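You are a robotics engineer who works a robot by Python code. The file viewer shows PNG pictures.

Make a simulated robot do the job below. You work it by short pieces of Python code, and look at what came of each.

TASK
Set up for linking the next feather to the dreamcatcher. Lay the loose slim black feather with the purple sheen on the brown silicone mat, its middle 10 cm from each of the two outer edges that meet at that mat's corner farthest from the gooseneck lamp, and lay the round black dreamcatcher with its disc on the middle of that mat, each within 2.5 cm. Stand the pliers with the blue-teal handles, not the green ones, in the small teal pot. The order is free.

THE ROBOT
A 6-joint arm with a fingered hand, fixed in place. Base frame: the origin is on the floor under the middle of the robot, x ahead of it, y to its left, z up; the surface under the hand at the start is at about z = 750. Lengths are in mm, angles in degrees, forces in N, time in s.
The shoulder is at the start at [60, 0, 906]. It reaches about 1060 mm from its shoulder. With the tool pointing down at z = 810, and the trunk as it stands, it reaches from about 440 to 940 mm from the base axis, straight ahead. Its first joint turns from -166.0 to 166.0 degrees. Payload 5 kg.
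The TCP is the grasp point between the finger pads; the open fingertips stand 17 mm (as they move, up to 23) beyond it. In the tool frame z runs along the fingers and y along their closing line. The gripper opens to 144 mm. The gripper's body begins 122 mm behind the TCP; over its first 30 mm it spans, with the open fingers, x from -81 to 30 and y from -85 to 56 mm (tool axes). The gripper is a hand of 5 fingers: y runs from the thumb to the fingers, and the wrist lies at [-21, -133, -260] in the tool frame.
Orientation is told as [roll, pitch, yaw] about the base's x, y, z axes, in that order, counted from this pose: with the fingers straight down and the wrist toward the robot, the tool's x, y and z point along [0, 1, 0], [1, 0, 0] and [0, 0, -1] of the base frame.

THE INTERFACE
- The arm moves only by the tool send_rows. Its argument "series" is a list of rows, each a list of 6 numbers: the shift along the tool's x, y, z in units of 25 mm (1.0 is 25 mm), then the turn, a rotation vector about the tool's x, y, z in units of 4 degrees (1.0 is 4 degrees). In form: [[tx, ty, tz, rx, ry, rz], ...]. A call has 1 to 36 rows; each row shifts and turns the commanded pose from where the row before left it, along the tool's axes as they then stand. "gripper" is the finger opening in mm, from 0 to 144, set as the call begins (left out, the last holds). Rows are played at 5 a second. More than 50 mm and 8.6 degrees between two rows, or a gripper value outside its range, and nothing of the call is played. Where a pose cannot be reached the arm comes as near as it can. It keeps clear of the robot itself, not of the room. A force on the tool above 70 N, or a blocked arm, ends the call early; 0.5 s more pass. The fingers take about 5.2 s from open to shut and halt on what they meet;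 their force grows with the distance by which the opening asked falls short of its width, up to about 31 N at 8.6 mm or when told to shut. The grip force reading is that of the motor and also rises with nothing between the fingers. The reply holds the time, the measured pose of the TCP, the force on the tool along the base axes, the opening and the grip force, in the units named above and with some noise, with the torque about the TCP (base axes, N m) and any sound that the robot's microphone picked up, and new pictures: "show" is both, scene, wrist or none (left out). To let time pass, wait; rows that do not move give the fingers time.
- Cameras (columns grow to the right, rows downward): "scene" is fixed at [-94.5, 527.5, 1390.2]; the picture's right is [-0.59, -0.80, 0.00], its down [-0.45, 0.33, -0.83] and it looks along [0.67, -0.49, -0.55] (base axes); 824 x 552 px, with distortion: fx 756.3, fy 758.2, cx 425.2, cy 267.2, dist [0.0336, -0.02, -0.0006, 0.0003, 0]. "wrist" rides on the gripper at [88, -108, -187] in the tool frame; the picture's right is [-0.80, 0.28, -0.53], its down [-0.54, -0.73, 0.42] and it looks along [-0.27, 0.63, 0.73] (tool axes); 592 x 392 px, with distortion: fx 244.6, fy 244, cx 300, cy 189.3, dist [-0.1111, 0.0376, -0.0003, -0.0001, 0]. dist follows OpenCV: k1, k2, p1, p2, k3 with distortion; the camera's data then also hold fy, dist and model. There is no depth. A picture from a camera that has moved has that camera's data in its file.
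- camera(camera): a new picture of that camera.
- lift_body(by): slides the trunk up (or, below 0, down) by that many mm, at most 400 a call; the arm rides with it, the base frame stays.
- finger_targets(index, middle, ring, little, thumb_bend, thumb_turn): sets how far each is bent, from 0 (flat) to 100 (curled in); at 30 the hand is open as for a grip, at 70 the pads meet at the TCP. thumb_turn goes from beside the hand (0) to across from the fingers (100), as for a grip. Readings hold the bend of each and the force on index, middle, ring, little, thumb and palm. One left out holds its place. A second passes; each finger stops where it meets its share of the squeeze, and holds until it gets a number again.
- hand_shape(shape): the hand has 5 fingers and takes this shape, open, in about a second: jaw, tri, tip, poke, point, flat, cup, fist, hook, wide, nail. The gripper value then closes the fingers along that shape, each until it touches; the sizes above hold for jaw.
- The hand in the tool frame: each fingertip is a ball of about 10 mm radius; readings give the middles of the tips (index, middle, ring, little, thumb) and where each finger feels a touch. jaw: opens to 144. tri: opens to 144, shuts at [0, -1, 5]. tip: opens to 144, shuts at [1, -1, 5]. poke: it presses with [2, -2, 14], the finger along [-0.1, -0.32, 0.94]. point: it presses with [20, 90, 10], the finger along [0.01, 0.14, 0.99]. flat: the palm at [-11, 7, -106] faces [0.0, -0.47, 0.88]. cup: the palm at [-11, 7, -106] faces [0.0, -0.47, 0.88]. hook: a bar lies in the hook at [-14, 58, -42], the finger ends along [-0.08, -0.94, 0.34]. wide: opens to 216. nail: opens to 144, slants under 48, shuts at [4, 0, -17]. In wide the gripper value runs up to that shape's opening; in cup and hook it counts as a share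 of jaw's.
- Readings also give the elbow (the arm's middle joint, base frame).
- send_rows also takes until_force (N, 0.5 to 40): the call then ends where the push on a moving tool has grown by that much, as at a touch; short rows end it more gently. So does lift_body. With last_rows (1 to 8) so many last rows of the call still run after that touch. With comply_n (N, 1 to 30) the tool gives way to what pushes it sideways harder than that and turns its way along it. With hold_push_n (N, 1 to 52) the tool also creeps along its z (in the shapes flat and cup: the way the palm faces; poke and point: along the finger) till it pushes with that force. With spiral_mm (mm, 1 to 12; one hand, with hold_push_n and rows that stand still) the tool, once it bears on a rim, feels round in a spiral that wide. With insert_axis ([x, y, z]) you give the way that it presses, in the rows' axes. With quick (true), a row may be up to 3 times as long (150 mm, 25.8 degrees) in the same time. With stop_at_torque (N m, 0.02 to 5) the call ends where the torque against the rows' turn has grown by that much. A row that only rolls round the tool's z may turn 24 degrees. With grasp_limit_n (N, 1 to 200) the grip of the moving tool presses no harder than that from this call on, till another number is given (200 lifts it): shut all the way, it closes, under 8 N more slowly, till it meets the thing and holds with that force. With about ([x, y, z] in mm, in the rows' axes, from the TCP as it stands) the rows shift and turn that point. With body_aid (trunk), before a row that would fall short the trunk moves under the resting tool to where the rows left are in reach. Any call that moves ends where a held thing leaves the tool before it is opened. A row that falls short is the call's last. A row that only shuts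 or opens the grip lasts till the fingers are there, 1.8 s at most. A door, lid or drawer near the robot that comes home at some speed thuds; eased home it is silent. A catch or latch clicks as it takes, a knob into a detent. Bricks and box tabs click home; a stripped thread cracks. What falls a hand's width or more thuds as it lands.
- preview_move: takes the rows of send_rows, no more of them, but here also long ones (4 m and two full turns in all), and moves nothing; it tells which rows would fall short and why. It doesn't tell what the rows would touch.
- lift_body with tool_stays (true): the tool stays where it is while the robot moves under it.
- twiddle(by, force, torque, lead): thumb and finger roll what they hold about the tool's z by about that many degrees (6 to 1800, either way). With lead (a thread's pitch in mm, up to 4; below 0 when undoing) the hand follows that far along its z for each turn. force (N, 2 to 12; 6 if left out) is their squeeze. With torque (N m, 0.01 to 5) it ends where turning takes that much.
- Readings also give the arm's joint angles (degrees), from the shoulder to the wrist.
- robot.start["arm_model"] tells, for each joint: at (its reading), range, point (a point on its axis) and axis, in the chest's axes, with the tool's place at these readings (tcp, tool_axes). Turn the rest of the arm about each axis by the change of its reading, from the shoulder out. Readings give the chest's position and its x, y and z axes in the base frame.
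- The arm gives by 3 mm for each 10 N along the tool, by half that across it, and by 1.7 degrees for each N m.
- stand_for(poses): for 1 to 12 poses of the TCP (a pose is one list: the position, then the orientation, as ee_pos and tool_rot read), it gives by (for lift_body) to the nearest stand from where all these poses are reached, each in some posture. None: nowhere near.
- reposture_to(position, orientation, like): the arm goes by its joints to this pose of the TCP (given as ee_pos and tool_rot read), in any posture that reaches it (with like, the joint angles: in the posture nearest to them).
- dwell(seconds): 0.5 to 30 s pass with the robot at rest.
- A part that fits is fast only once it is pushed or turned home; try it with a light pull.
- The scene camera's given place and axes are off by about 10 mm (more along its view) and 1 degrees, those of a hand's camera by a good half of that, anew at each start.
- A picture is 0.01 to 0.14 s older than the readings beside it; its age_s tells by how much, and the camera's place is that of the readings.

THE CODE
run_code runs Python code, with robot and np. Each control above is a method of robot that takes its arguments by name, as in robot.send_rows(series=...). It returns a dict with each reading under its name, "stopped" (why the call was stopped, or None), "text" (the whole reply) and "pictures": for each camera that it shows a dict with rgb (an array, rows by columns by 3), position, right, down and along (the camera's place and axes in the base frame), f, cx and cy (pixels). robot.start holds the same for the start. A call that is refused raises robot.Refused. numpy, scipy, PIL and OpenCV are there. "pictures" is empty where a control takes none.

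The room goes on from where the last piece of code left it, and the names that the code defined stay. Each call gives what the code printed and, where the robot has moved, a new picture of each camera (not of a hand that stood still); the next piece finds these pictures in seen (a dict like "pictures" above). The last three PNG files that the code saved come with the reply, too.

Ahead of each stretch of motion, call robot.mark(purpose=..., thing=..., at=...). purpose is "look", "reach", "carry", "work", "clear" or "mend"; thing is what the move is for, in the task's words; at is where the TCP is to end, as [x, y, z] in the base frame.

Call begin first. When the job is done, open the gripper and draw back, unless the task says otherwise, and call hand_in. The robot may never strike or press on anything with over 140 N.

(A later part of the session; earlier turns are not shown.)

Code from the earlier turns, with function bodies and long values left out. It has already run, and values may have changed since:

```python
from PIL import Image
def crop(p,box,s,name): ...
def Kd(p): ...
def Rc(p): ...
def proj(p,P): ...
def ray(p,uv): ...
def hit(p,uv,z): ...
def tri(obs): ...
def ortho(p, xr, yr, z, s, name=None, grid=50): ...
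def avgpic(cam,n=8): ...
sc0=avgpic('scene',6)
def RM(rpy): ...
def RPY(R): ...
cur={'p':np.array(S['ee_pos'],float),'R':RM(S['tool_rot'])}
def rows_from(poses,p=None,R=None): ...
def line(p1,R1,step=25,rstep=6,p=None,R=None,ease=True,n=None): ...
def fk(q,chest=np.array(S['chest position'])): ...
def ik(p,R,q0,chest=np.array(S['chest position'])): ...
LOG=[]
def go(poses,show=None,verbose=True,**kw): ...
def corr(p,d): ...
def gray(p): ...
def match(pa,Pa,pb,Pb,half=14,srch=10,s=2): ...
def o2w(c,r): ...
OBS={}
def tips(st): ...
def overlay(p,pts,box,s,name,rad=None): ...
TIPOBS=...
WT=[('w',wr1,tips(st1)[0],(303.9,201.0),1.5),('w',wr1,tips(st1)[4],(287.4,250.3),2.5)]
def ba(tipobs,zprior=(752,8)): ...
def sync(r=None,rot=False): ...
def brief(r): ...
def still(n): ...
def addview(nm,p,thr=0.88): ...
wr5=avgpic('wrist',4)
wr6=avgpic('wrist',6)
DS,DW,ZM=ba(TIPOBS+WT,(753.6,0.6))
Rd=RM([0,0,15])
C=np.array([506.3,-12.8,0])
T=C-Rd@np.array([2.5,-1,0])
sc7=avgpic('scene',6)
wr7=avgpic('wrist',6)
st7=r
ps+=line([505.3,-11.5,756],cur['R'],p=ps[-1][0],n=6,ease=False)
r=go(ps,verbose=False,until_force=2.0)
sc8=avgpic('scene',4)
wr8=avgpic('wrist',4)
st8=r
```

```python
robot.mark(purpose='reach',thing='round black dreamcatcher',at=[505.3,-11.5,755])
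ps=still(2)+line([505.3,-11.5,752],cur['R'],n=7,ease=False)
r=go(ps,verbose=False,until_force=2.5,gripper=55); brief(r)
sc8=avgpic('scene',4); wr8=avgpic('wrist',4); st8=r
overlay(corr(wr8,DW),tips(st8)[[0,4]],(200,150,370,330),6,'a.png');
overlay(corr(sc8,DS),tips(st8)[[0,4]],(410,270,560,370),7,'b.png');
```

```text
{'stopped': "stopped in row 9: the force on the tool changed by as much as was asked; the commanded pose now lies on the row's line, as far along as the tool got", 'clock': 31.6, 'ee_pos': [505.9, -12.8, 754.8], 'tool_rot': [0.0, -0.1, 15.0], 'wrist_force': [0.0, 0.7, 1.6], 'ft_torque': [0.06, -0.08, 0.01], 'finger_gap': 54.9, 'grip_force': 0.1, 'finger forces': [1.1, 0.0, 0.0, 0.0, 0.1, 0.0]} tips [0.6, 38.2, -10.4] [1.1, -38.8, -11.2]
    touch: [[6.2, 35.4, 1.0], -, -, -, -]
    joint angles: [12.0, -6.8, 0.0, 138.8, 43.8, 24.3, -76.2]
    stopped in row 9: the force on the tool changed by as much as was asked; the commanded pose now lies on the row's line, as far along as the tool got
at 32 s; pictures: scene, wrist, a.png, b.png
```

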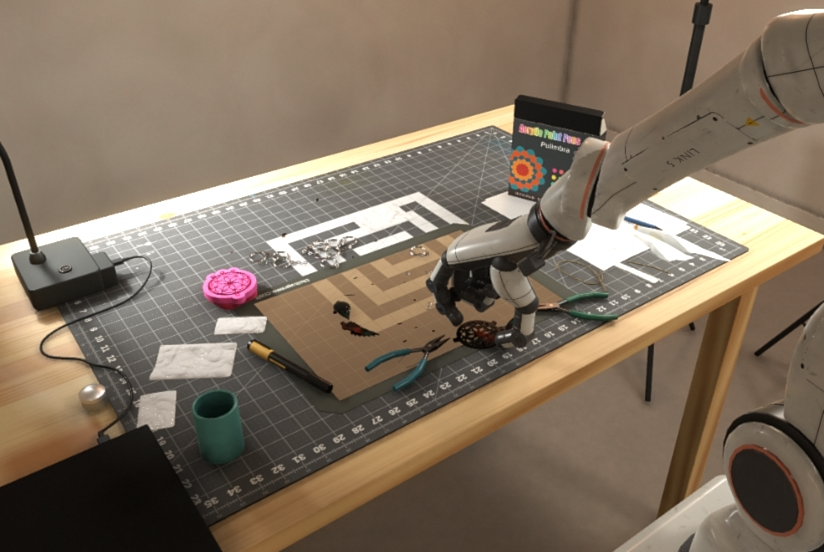

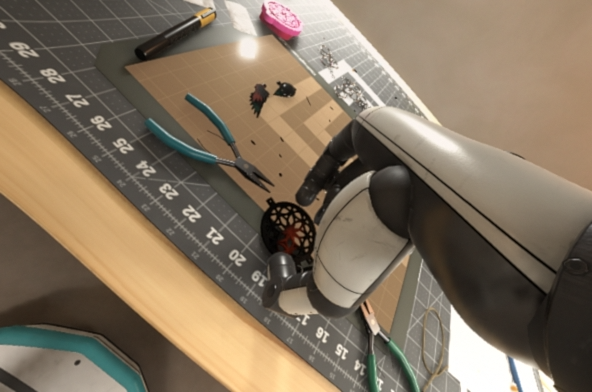

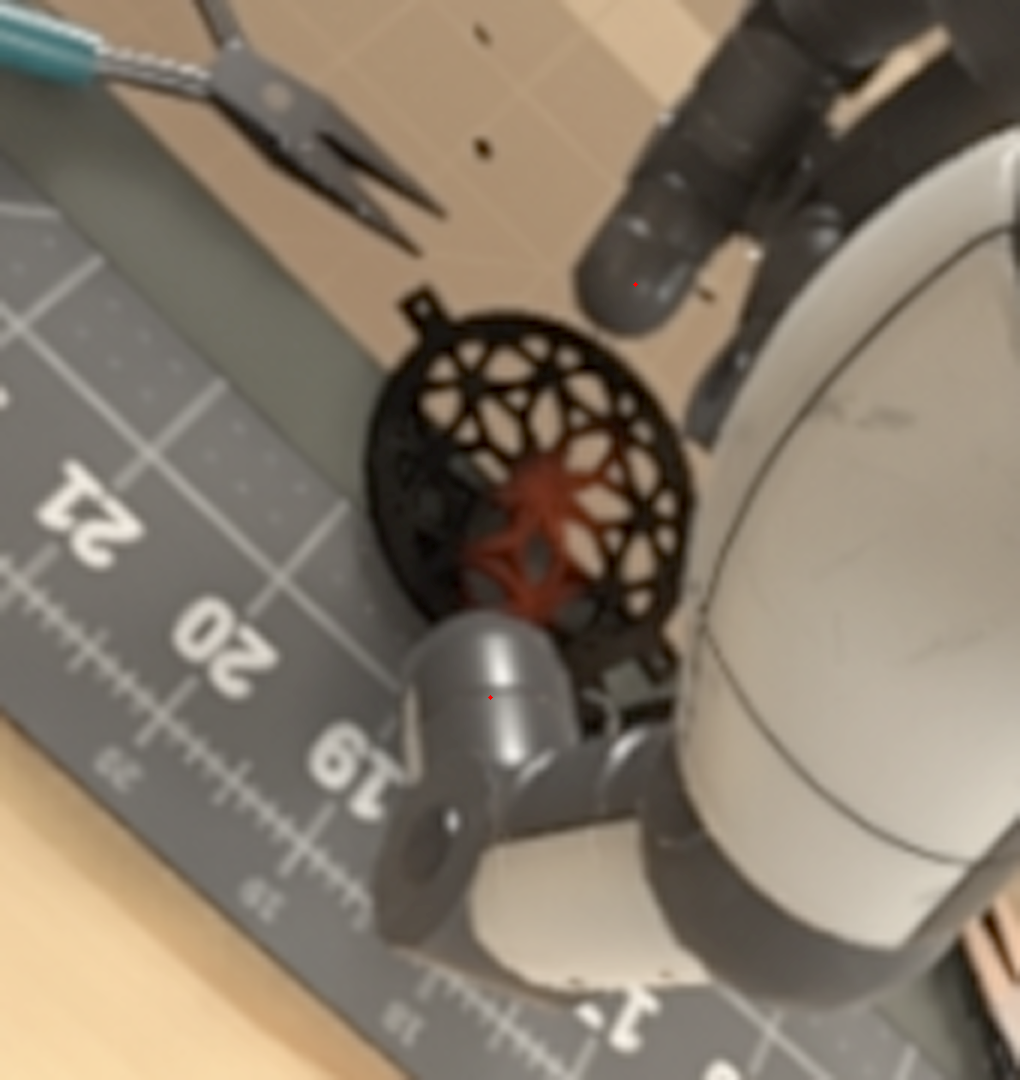

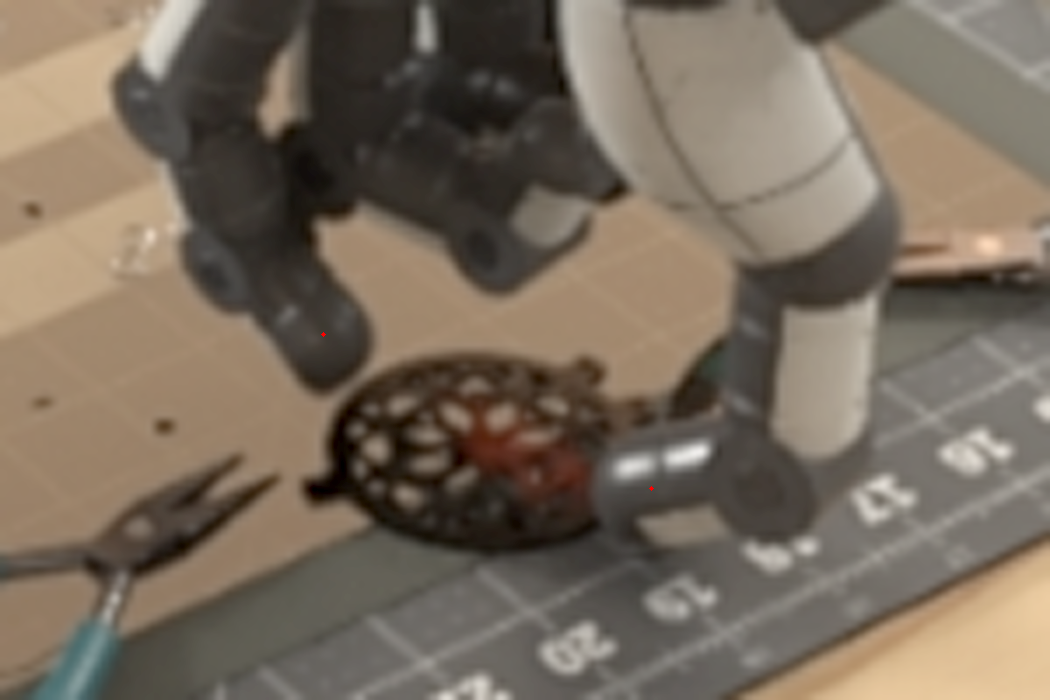

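```python
ps=still(1)+line([505.6,-12.5,747.5],cur['R'],n=5,ease=False)
r=go(ps,verbose=False,until_force=3,gripper=50.5); brief(r)
r=go(still(3),verbose=False,hold_push_n=4); brief(r)
sc8=avgpic('scene',2); wr8=avgpic('wrist',2); st8=r
overlay(corr(wr8,DW),tips(st8)[[0,4]],(200,150,370,330),6,'a.png');
overlay(corr(sc8,DS),tips(st8)[[0,4]],(410,270,560,370),7,'b.png');
```

```text
{'stopped': "stopped in row 4: the force on the tool changed by as much as was asked; the commanded pose now lies on the row's line, as far along as the tool got", 'clock': 33.1, 'ee_pos': [505.4, -12.5, 754.3], 'tool_rot': [0.0, 0.0, 15.0], 'wrist_force': [0.4, -0.7, 0.0], 'ft_torque': [0.0, -0.03, 0.02], 'finger_gap': 50.1, 'grip_force': 4.5, 'finger forces': [0.0, 0.0, 0.0, 0.1, 0.0, 0.0]} tips [3.2, 32.1, -14.2] [1.5, -31.8, -15.7]
    joint angles: [12.0, -6.8, 0.0, 138.9, 43.8, 24.3, -76.2]
    stopped in row 4: the force on the tool changed by as much as was asked; the commanded pose now lies on the row's line, as far along as the tool got
{'stopped': None, 'clock': 33.8, 'ee_pos': [505.5, -12.8, 753.4], 'tool_rot': [0.0, -0.2, 15.0], 'wrist_force': [-0.5, 0.5, 3.1], 'ft_torque': [-0.01, -0.08, 0.01], 'finger_gap': 50.3, 'grip_force': 0.0, 'finger forces': [3.4, 0.1, 0.1, 0.0, 0.0, 0.0]} tips [2.5, 33.3, -14.4] [2.3, -36.3, -15.4]
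    mean force: [0.13, 0.06, 2.03]
    touch: [[6.7, 30.2, -2.6], -, -, -, -]
    joint angles: [12.0, -6.5, 0.0, 139.0, 45.1, 24.0, -77.4]
at 34 s; pictures: scene, wrist, a.png, b.png
```

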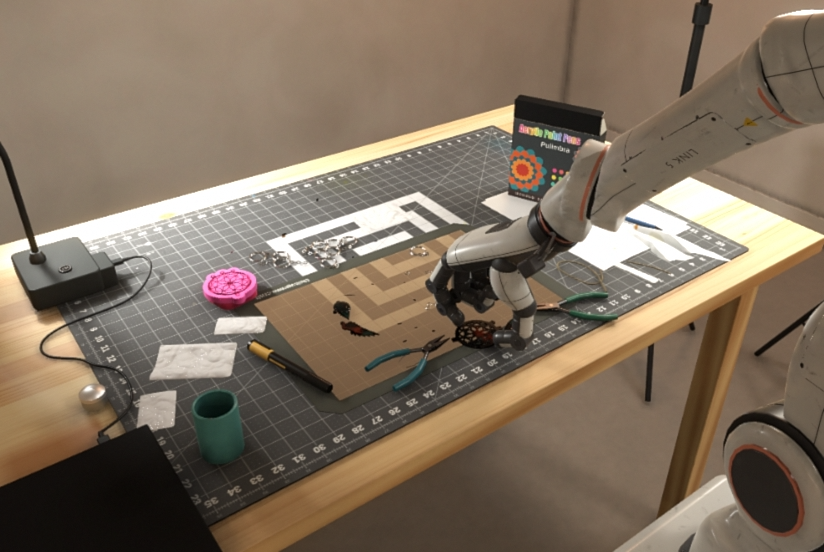

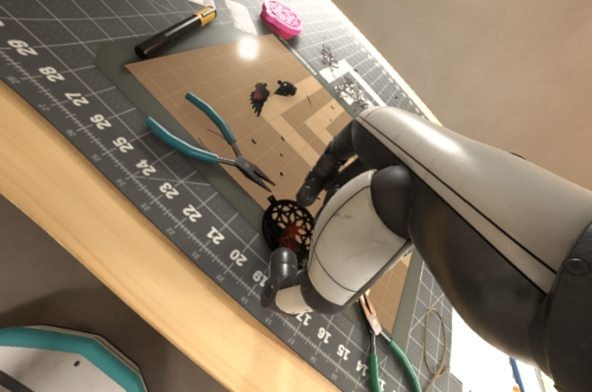

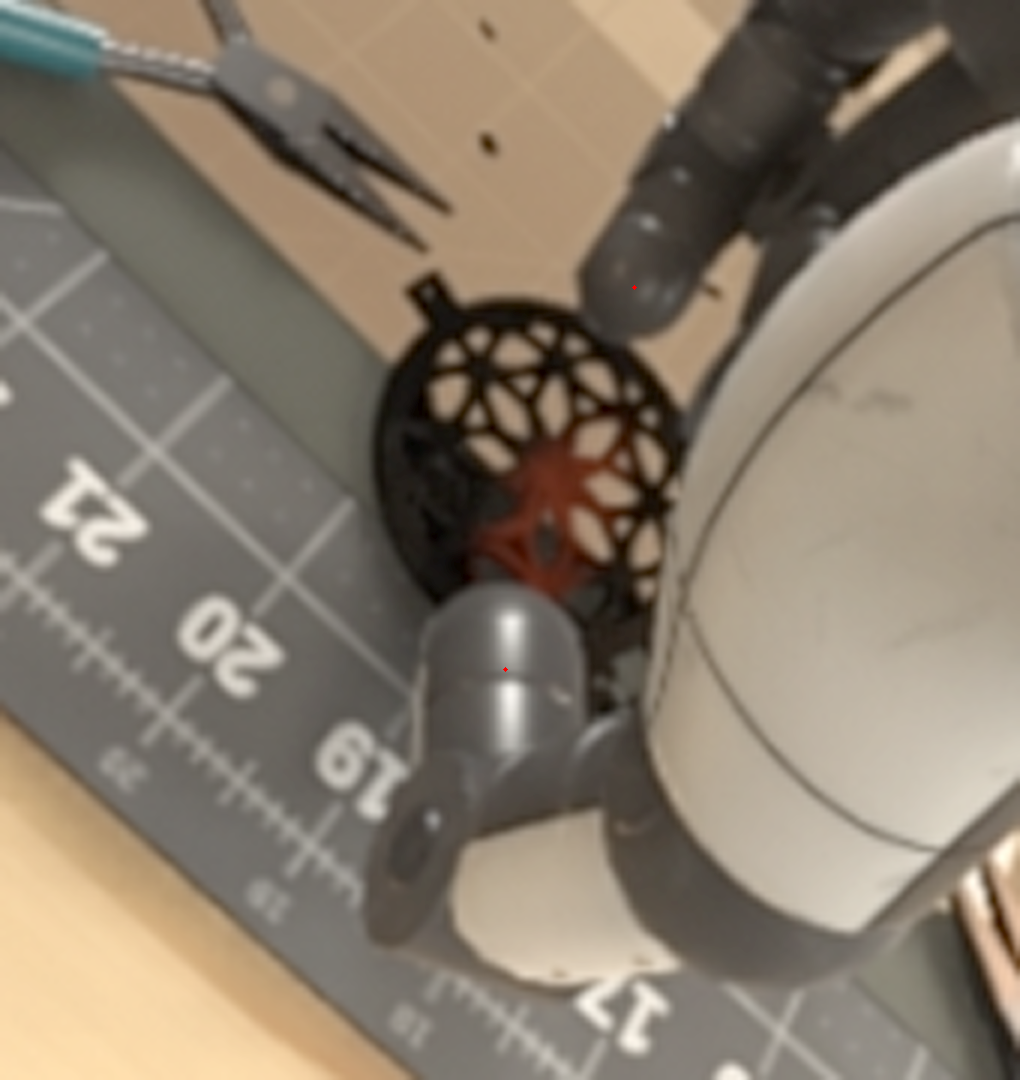

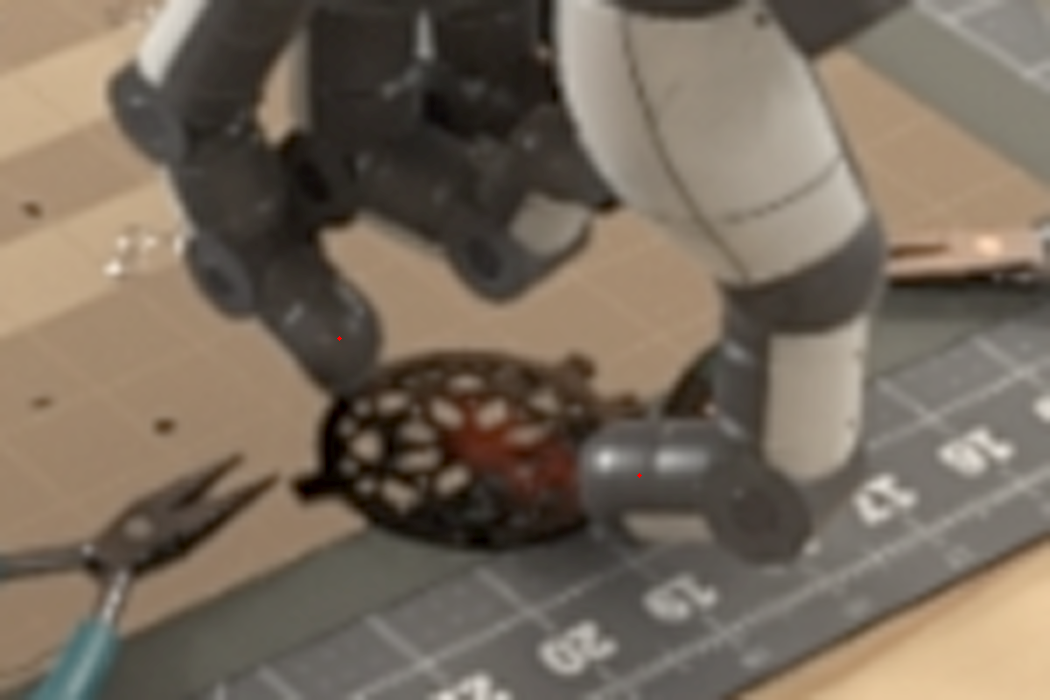

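```python
addview('w7',wr7)
DS,DW,ZM=ba(TIPOBS+WT,(753.8,0.4))
wr8=avgpic('wrist',6); sc8=avgpic('scene',6)
a=ortho(corr(wr8,DW),(465,545),(-55,30),756,7,grid=10);b=ortho(corr(wr7,DW),(465,545),(-55,30),756,7,grid=10)
c=ortho(corr(sc8,DS),(465,545),(-55,30),756,7,grid=10);d=ortho(corr(sc0,DS),(465,545),(-55,30),756,7,grid=10)
Image.fromarray(np.vstack([np.hstack([a,b]),np.hstack([c,d])])).save('a.png')
print(np.array(st8['ee_pos'])+RM(st8['tool_rot'])@[6.7,30.2,-2.6], tips(st8)[[0,4]])
```

```text
w7 [0, 1, 2, 3, 4, 5, 7, 15, 16, 18, 21, 31, 32, 33, 34, 35, 36, 37, 38, 39, 40, 43]
scene [ 0.51  9.92  0.11 -0.8  -0.3   0.44] [2.11 0.63 1.65 0.03 0.13 0.09]
wrist [ 9.67  7.34 -2.24  0.4  -0.33 -0.24] [0.69 0.53 0.7  0.08 0.09 0.11]
z [754.3    1.19] [0.43 0.08] rms 0.9476118530007749
views [[ 0.   -0.61 -0.33 -0.03 -0.02 -0.03]
 [ 0.   -0.06 -0.1  -0.01 -0.01 -0.02]
 [ 0.36  0.23  0.06 -0.03 -0.02  0.04]
 [ 0.36 -0.1   0.88  0.01 -0.04 -0.01]
 [-0.82 -0.03 -0.81  0.01  0.08  0.  ]
 [-0.01  0.3   0.38  0.03  0.01  0.02]]
tips [-1.83 -0.42 -0.9  -1.36 -0.95 -1.28 -0.48 -1.04  1.29  0.27  0.45 -0.54 -0.56  1.41  0.24  1.32]
[532.93   1.49 756.11] [[536.97  -1.78 767.92]
 [469.79 -19.99 768.67]]
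at 34 s; pictures: a.png
```

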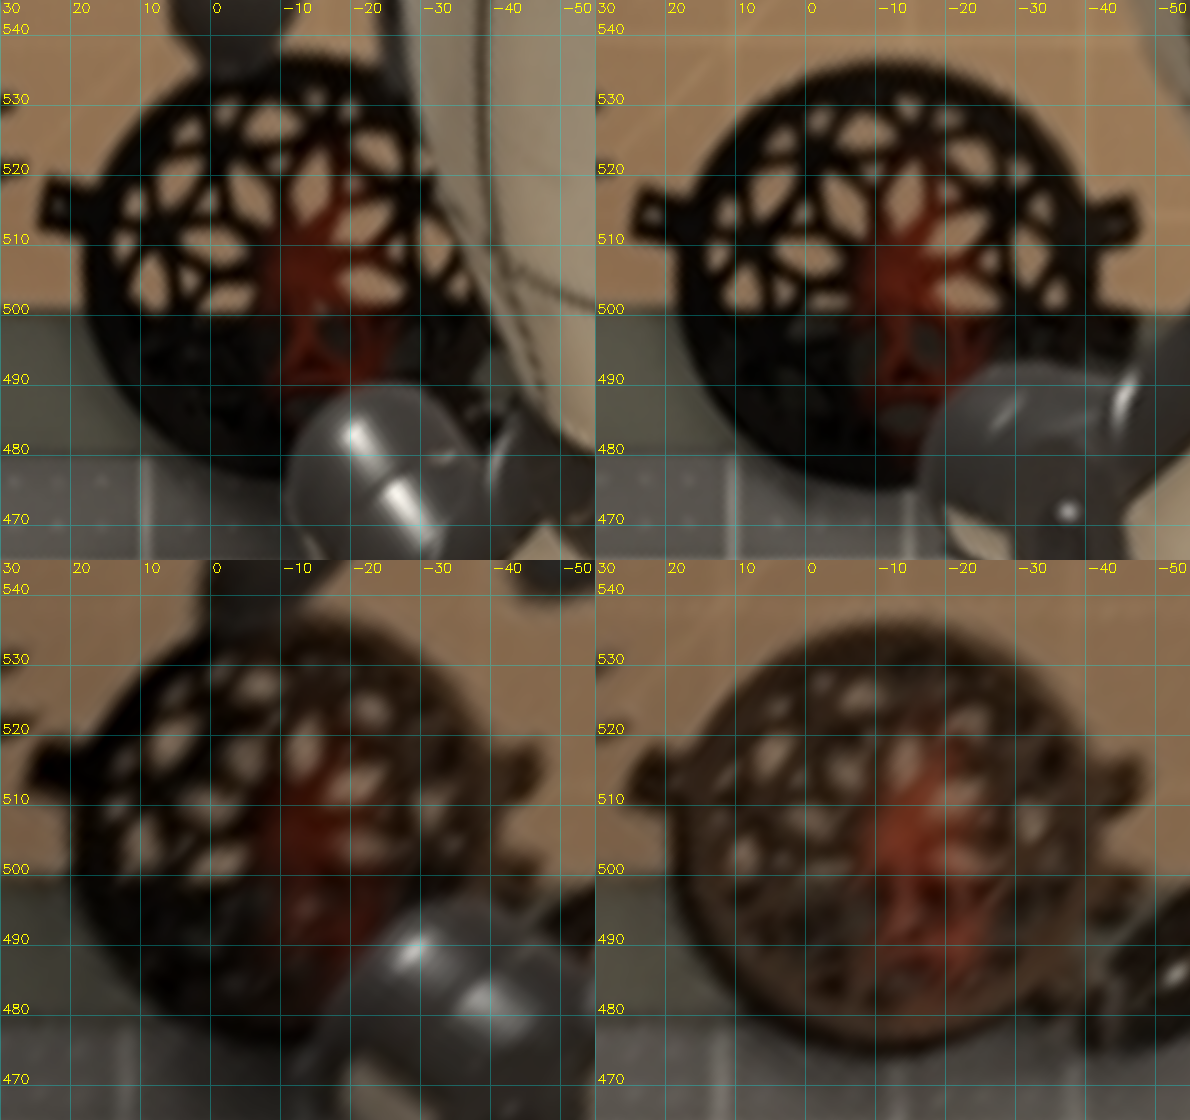

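```python
T=np.array([507.0,-11.7,0])-Rd@np.array([2.0,-0.5,0]); print(T)
robot.mark(purpose='mend',thing='round black dreamcatcher',at=[float(T[0]),float(T[1]),752])
cur['R']=Rd
r=go([(np.array([505.8,-12.8,757]),Rd),(np.array([T[0],T[1],758]),Rd)],verbose=False); brief(r)
sync()
r=go(line([T[0],T[1],754.5],Rd,n=3,ease=False),verbose=False,gripper=53.6); brief(r)
r=go(still(5),verbose=False,hold_push_n=6); brief(r)
sc8=avgpic('scene',2); wr8=avgpic('wrist',2); st8=r
overlay(corr(wr8,DW),tips(st8)[[0,4]],(200,150,370,330),6,'a.png');
overlay(corr(sc8,DS),tips(st8)[[0,4]],(410,270,560,370),7,'b.png');
```

```text
[508.  -13.5   0. ]
{'stopped': None, 'clock': 34.6, 'ee_pos': [507.5, -14.7, 756.4], 'tool_rot': [0.0, 0.0, 15.0], 'wrist_force': [0.0, 0.3, -0.1], 'ft_torque': [0.01, 0.0, -0.02], 'finger_gap': 50.1, 'grip_force': 0.1, 'finger forces': [0.0, 0.0, 0.1, 0.0, 0.0, 0.1]} tips [1.9, 35.5, -12.9] [2.3, -36.3, -15.4]
    joint angles: [12.1, -6.5, 0.0, 138.5, 43.4, 24.5, -76.0]
{'stopped': None, 'clock': 35.5, 'ee_pos': [508.6, -12.6, 755.1], 'tool_rot': [0.0, 0.0, 15.0], 'wrist_force': [-0.3, -0.9, -0.1], 'ft_torque': [-0.01, 0.01, 0.01], 'finger_gap': 53.4, 'grip_force': 0.0, 'finger forces': [0.0, 0.1, 0.1, 0.1, 0.0, 0.0]} tips [0.4, 36.6, -11.3] [2.0, -38.5, -12.1]
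    joint angles: [11.8, -6.3, 0.0, 138.4, 43.7, 24.2, -75.9]
{'stopped': None, 'clock': 36.9, 'ee_pos': [507.8, -12.3, 754.4], 'tool_rot': [0.0, -0.4, 14.9], 'wrist_force': [1.4, -0.8, 3.9], 'ft_torque': [0.03, -0.15, -0.03], 'finger_gap': 53.5, 'grip_force': 0.1, 'finger forces': [4.8, 0.0, 0.0, 0.0, 0.0, 0.0]} tips [1.4, 35.9, -10.9] [0.7, -38.4, -13.2]
    mean force: [0.31, 0.49, 4.94]
    touch: [[5.9, 32.6, 0.3], -, -, -, -]
    joint angles: [11.9, -6.2, 0.0, 138.6, 45.4, 23.8, -77.4]
at 37 s; pictures: scene, wrist, a.png, b.png
```

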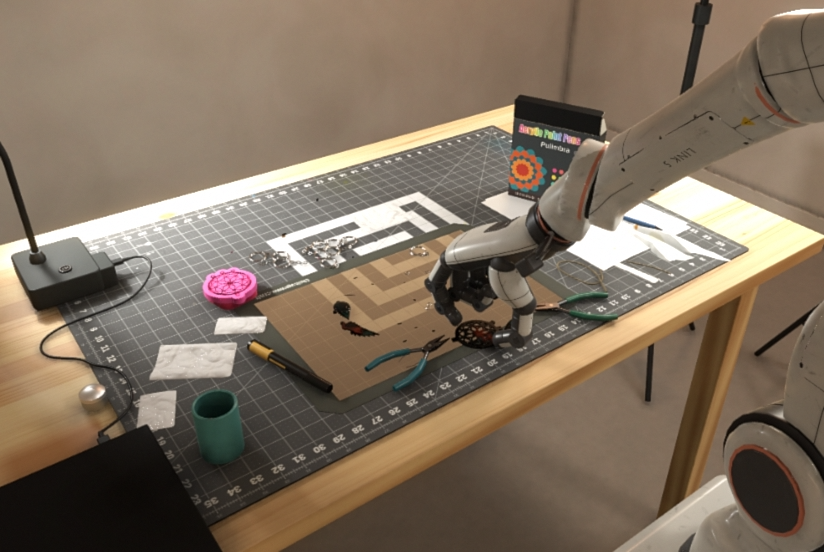

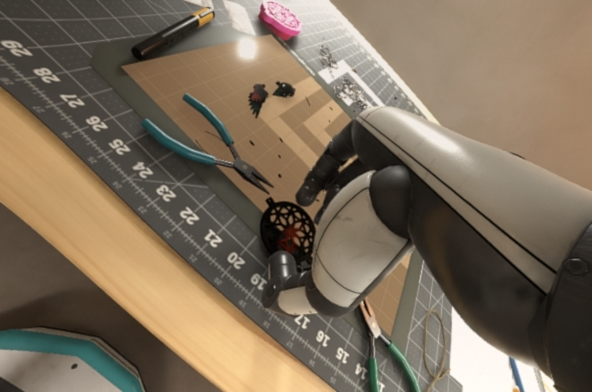

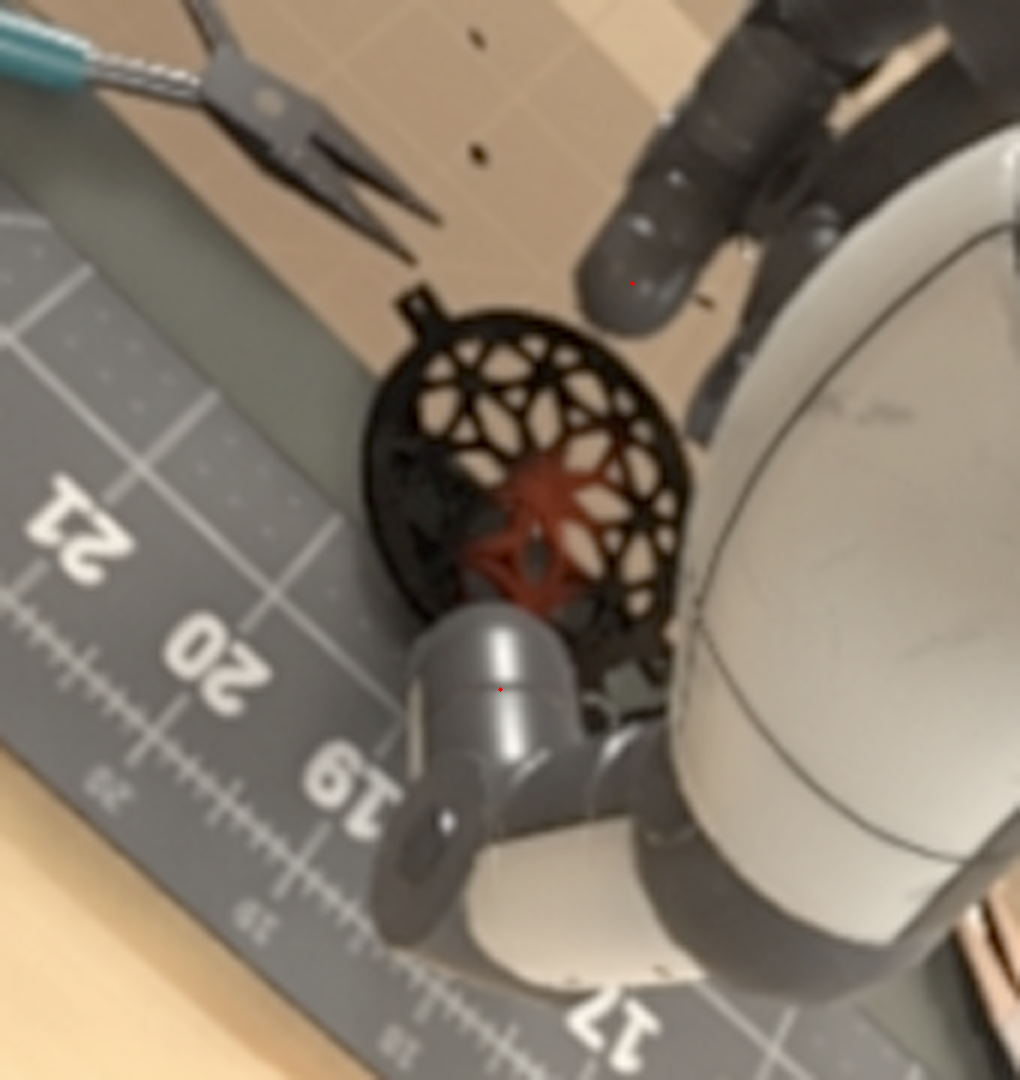

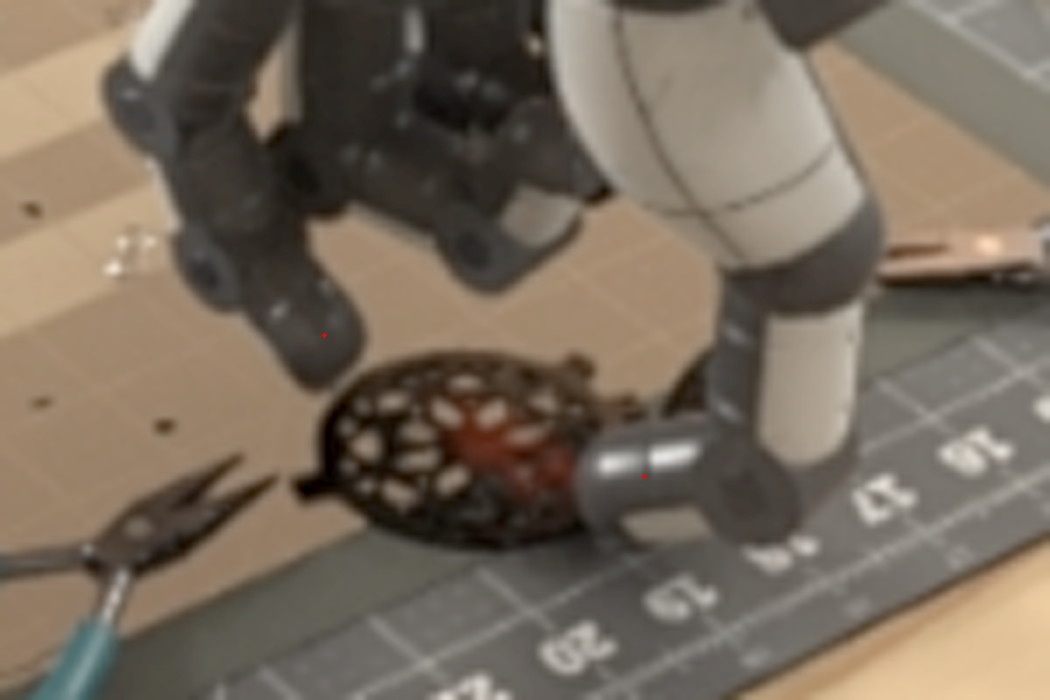

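```python
def raw(rows,**kw):
    r=robot.send_rows(series=[[a/25,b/25,c/25,d/4,e/4,f/4] for a,b,c,d,e,f in rows],**kw); LOG.append(r); sync(r,True); brief(r); return r
robot.mark(purpose='reach',thing='round black dreamcatcher',at=[508,-12.5,751])
Z=[0]*6
r=raw([[0,0,1.6,-0.9,0,0]])
r=raw([[0,0,1.6,0,0,0]]+[Z]*5,gripper=0,grasp_limit_n=7)
sc8=avgpic('scene',2); wr8=avgpic('wrist',2); st8=r
overlay(corr(wr8,DW),tips(st8)[[0,4]],(200,150,370,330),6,'a.png');
overlay(corr(sc8,DS),tips(st8)[[0,4]],(410,270,560,370),7,'b.png');
```

```text
{'stopped': None, 'clock': 37.4, 'ee_pos': [507.9, -11.1, 753.9], 'tool_rot': [0.0, -1.5, 14.8], 'wrist_force': [-1.4, 1.3, 9.6], 'ft_torque': [-0.01, 0.03, 0.01], 'finger_gap': 53.4, 'grip_force': 0.0, 'finger forces': [4.1, 0.0, 0.0, 0.0, 6.0, 0.0]} tips [0.8, 36.7, -10.6] [0.7, -38.4, -13.2]
    touch: [[5.8, 33.1, -0.6], -, -, -, [-4.5, -31.9, 0.2]]
    joint angles: [12.2, -6.4, 0.0, 139.5, 49.8, 23.1, -81.6]
{'stopped': None, 'clock': 38.8, 'ee_pos': [507.7, -12.3, 752.5], 'tool_rot': [0.0, -1.2, 14.9], 'wrist_force': [-1.2, -0.1, 9.1], 'ft_torque': [0.0, 0.13, -0.02], 'finger_gap': 50.5, 'grip_force': 5.3, 'finger forces': [6.6, 0.0, 0.1, 0.0, 8.9, 0.0]} tips [0.4, 35.2, -13.2] [1.1, -35.5, -14.9]
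    mean force: [-1.25, 0.99, 8.32]
    touch: [[-0.4, 31.4, -3.8], -, -, -, [1.6, -30.5, -6.9]]
    joint angles: [12.2, -6.1, 0.0, 139.4, 49.5, 23.0, -81.3]
at 39 s; pictures: scene, wrist, a.png, b.png
```

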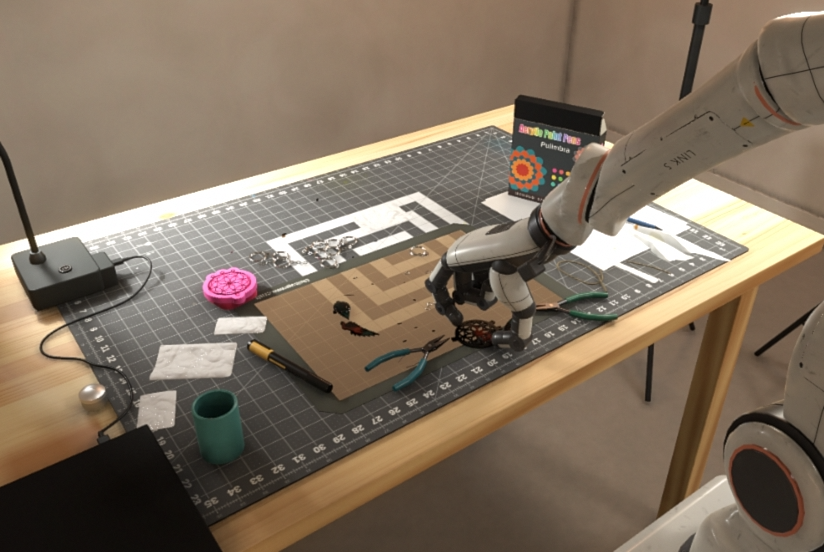

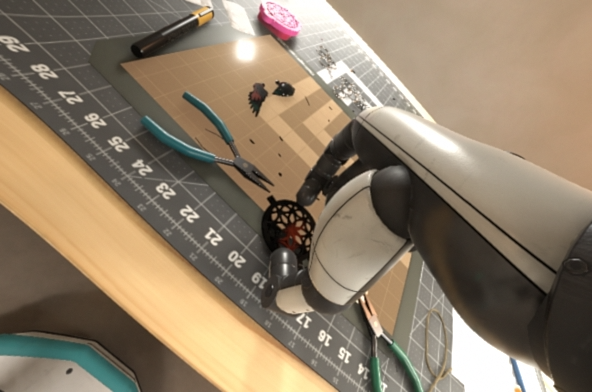

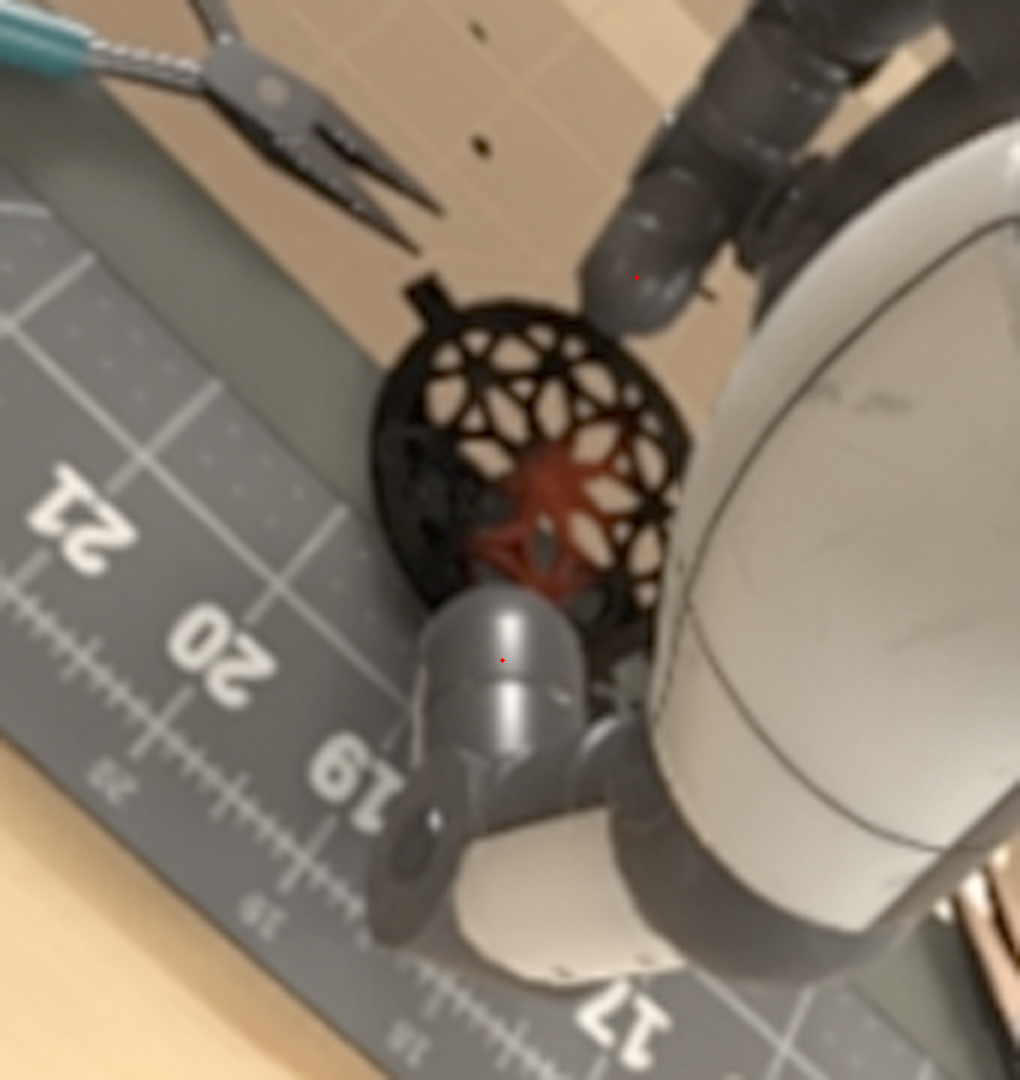

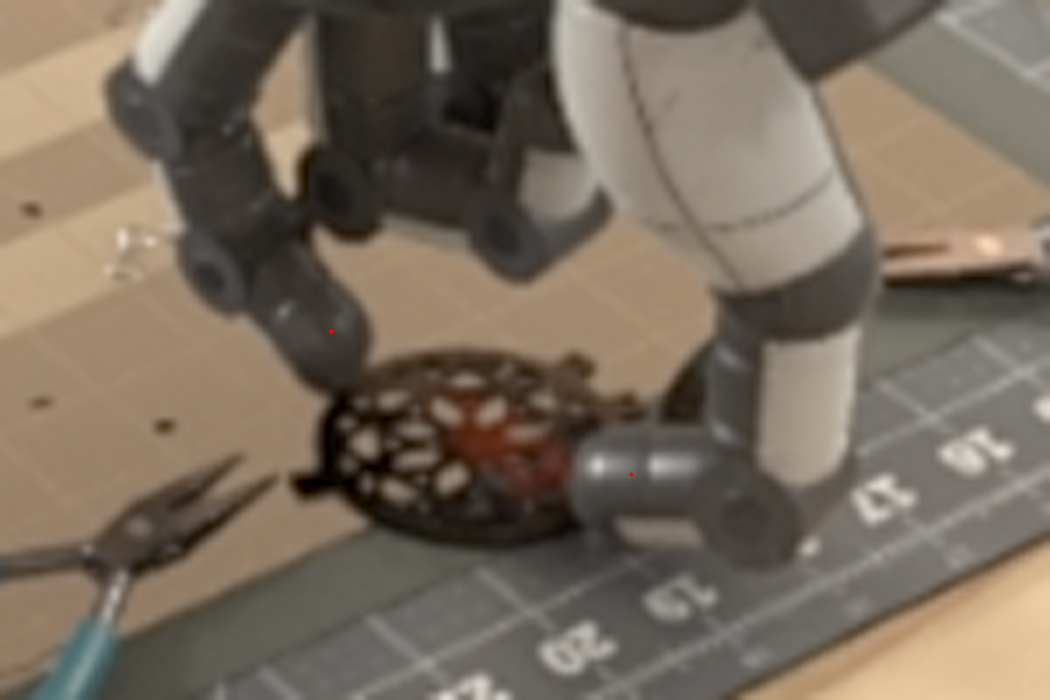

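```python
robot.mark(purpose='carry',thing='round black dreamcatcher',at=[627,23,753])
r=raw([[0,0,-4,0,0,0],[0,0,-6,0,0,0],[0,0,-8,0,0,0],[0,0,-8,0,0,0],[0,0,-4,0,0,0]])
sc9=avgpic('scene',3); wr9=avgpic('wrist',3); st9=r
overlay(corr(wr9,DW),tips(st9)[[0,4]],(200,150,370,330),6,'a.png');
overlay(corr(sc9,DS),tips(st9)[[0,4]],(410,260,560,370),7,'b.png');
```

```text
{'stopped': None, 'clock': 40.8, 'ee_pos': [506.8, -13.3, 777.6], 'tool_rot': [0.0, -1.2, 15.0], 'wrist_force': [0.6, 0.4, -0.6], 'ft_torque': [0.02, 0.02, -0.05], 'finger_gap': 51.2, 'grip_force': 5.2, 'finger forces': [3.3, 0.1, 0.1, 0.0, 7.6, 0.1]} tips [1.4, 35.2, -13.0] [1.3, -36.2, -13.7]
    touch: [[-4.3, 29.8, -4.1], -, -, -, [-0.1, -29.6, -4.1]]
    joint angles: [12.2, -9.6, 0.0, 138.1, 39.3, 26.6, -72.4]
at 41 s; pictures: scene, wrist, a.png, b.png
```

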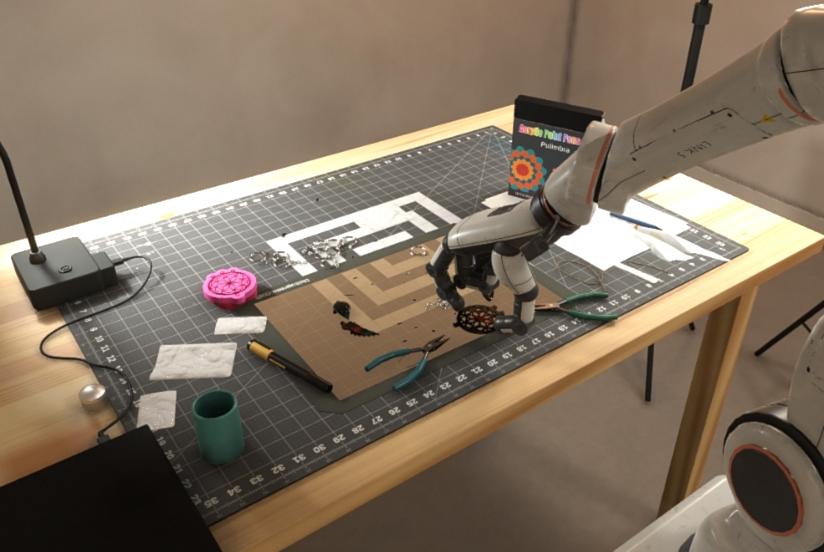

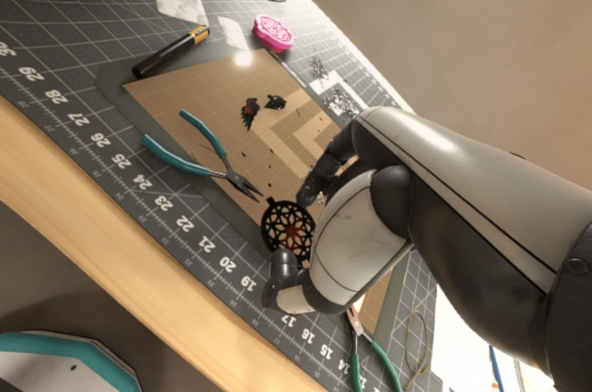

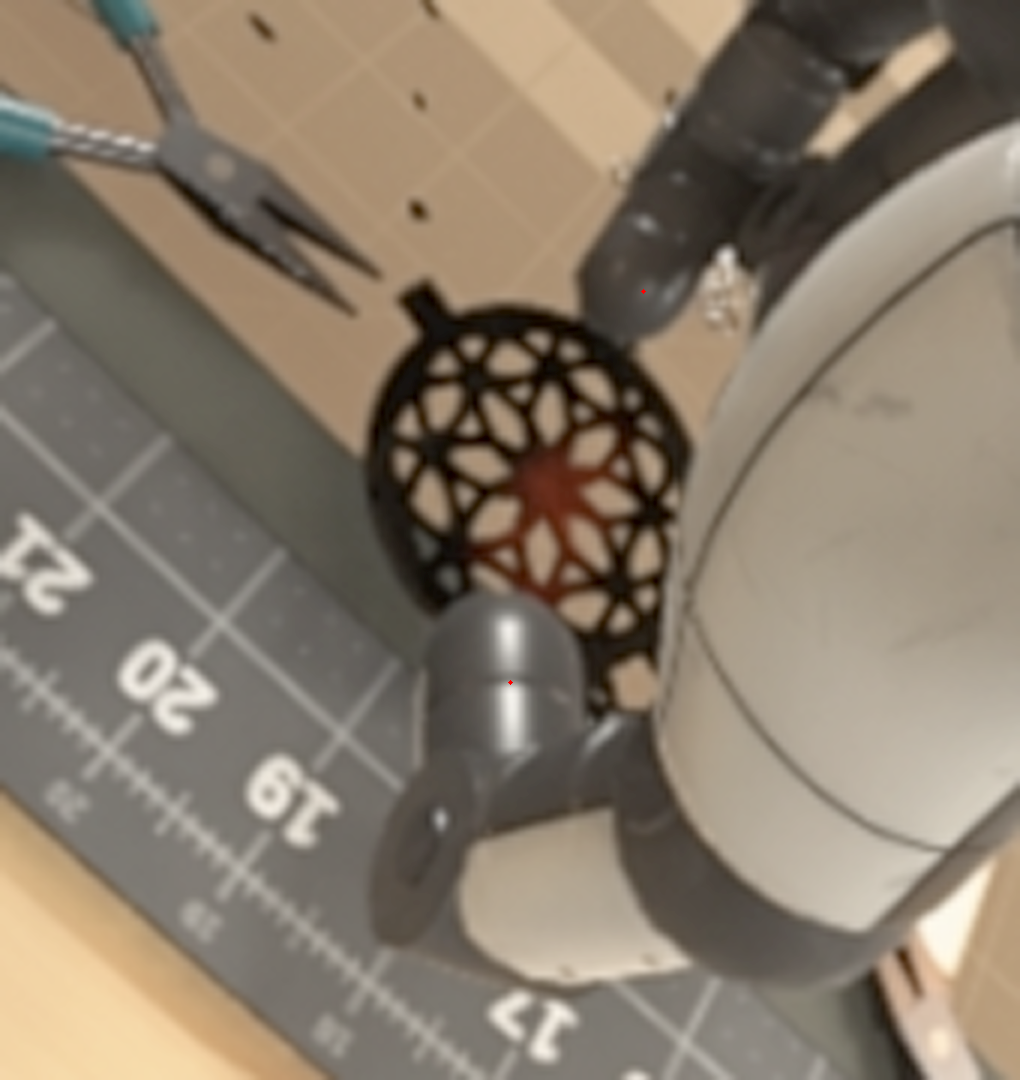

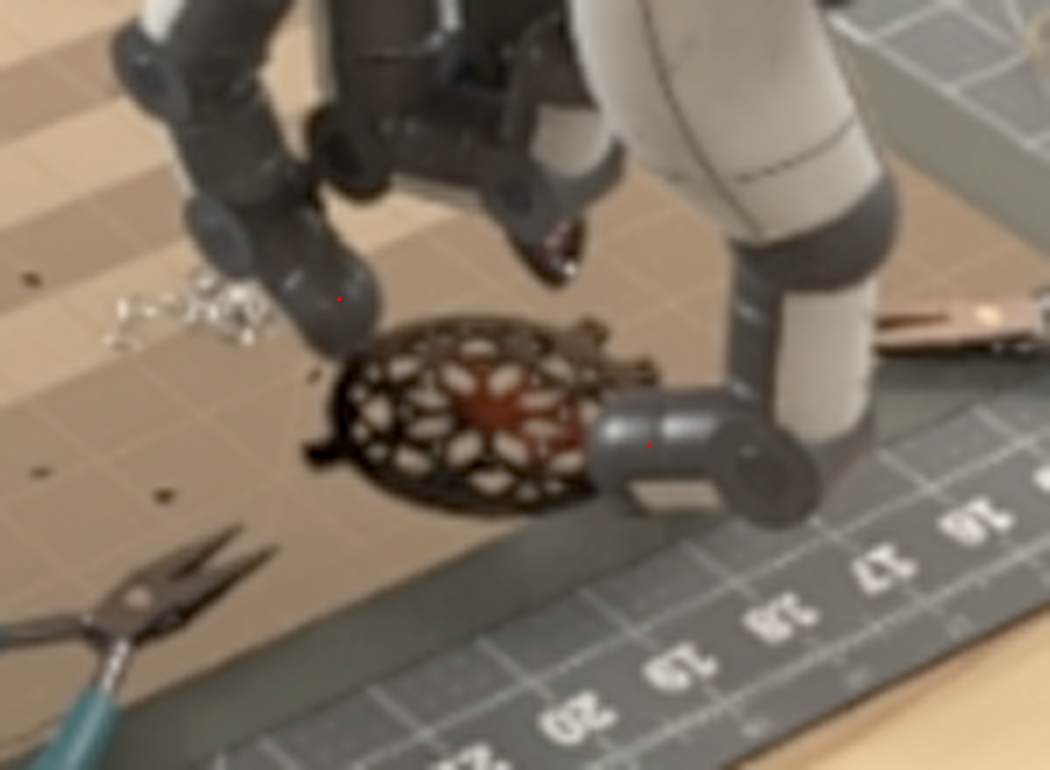

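```python
Rp=RM([0,0,78]); T=np.array([625.5,22.5,0])-Rp@np.array([1,0,0]); T[2]=778
robot.mark(purpose='carry',thing='round black dreamcatcher',at=[float(T[0]),float(T[1]),752])
ps=line(T,Rp,18,6); n=len(ps)
zs=np.interp(np.arange(1,n+1)/n,[0,.3,.7,1],[778,802,802,778])
ps=[(np.array([p[0],p[1],z]),R) for (p,R),z in zip(ps,zs)]
r=go(ps,verbose=False); brief(r)
sc10=avgpic('scene',5); wr10=avgpic('wrist',5); st10=r
overlay(corr(wr10,DW),[],(200,150,370,330),6,'a.png');
overlay(corr(sc10,DS),[],(330,230,480,340),7,'b.png');
```

```text
{'stopped': None, 'clock': 44.4, 'ee_pos': [627.7, 23.1, 777.3], 'tool_rot': [0.3, -0.1, 77.7], 'wrist_force': [0.3, -0.2, -0.1], 'ft_torque': [0.03, 0.01, -0.01], 'finger_gap': 51.2, 'grip_force': 7.3, 'finger forces': [5.4, 0.1, 0.0, 0.1, 5.4, 0.0]} tips [0.4, 35.6, -12.9] [1.4, -35.6, -13.9]
    touch: [[-1.0, 30.9, -2.9], -, -, -, [1.5, -28.9, -2.1]]
    joint angles: [11.4, 26.7, 0.0, 92.5, 18.7, 78.9, -130.1]
at 44 s; pictures: scene, wrist, a.png, b.png
```

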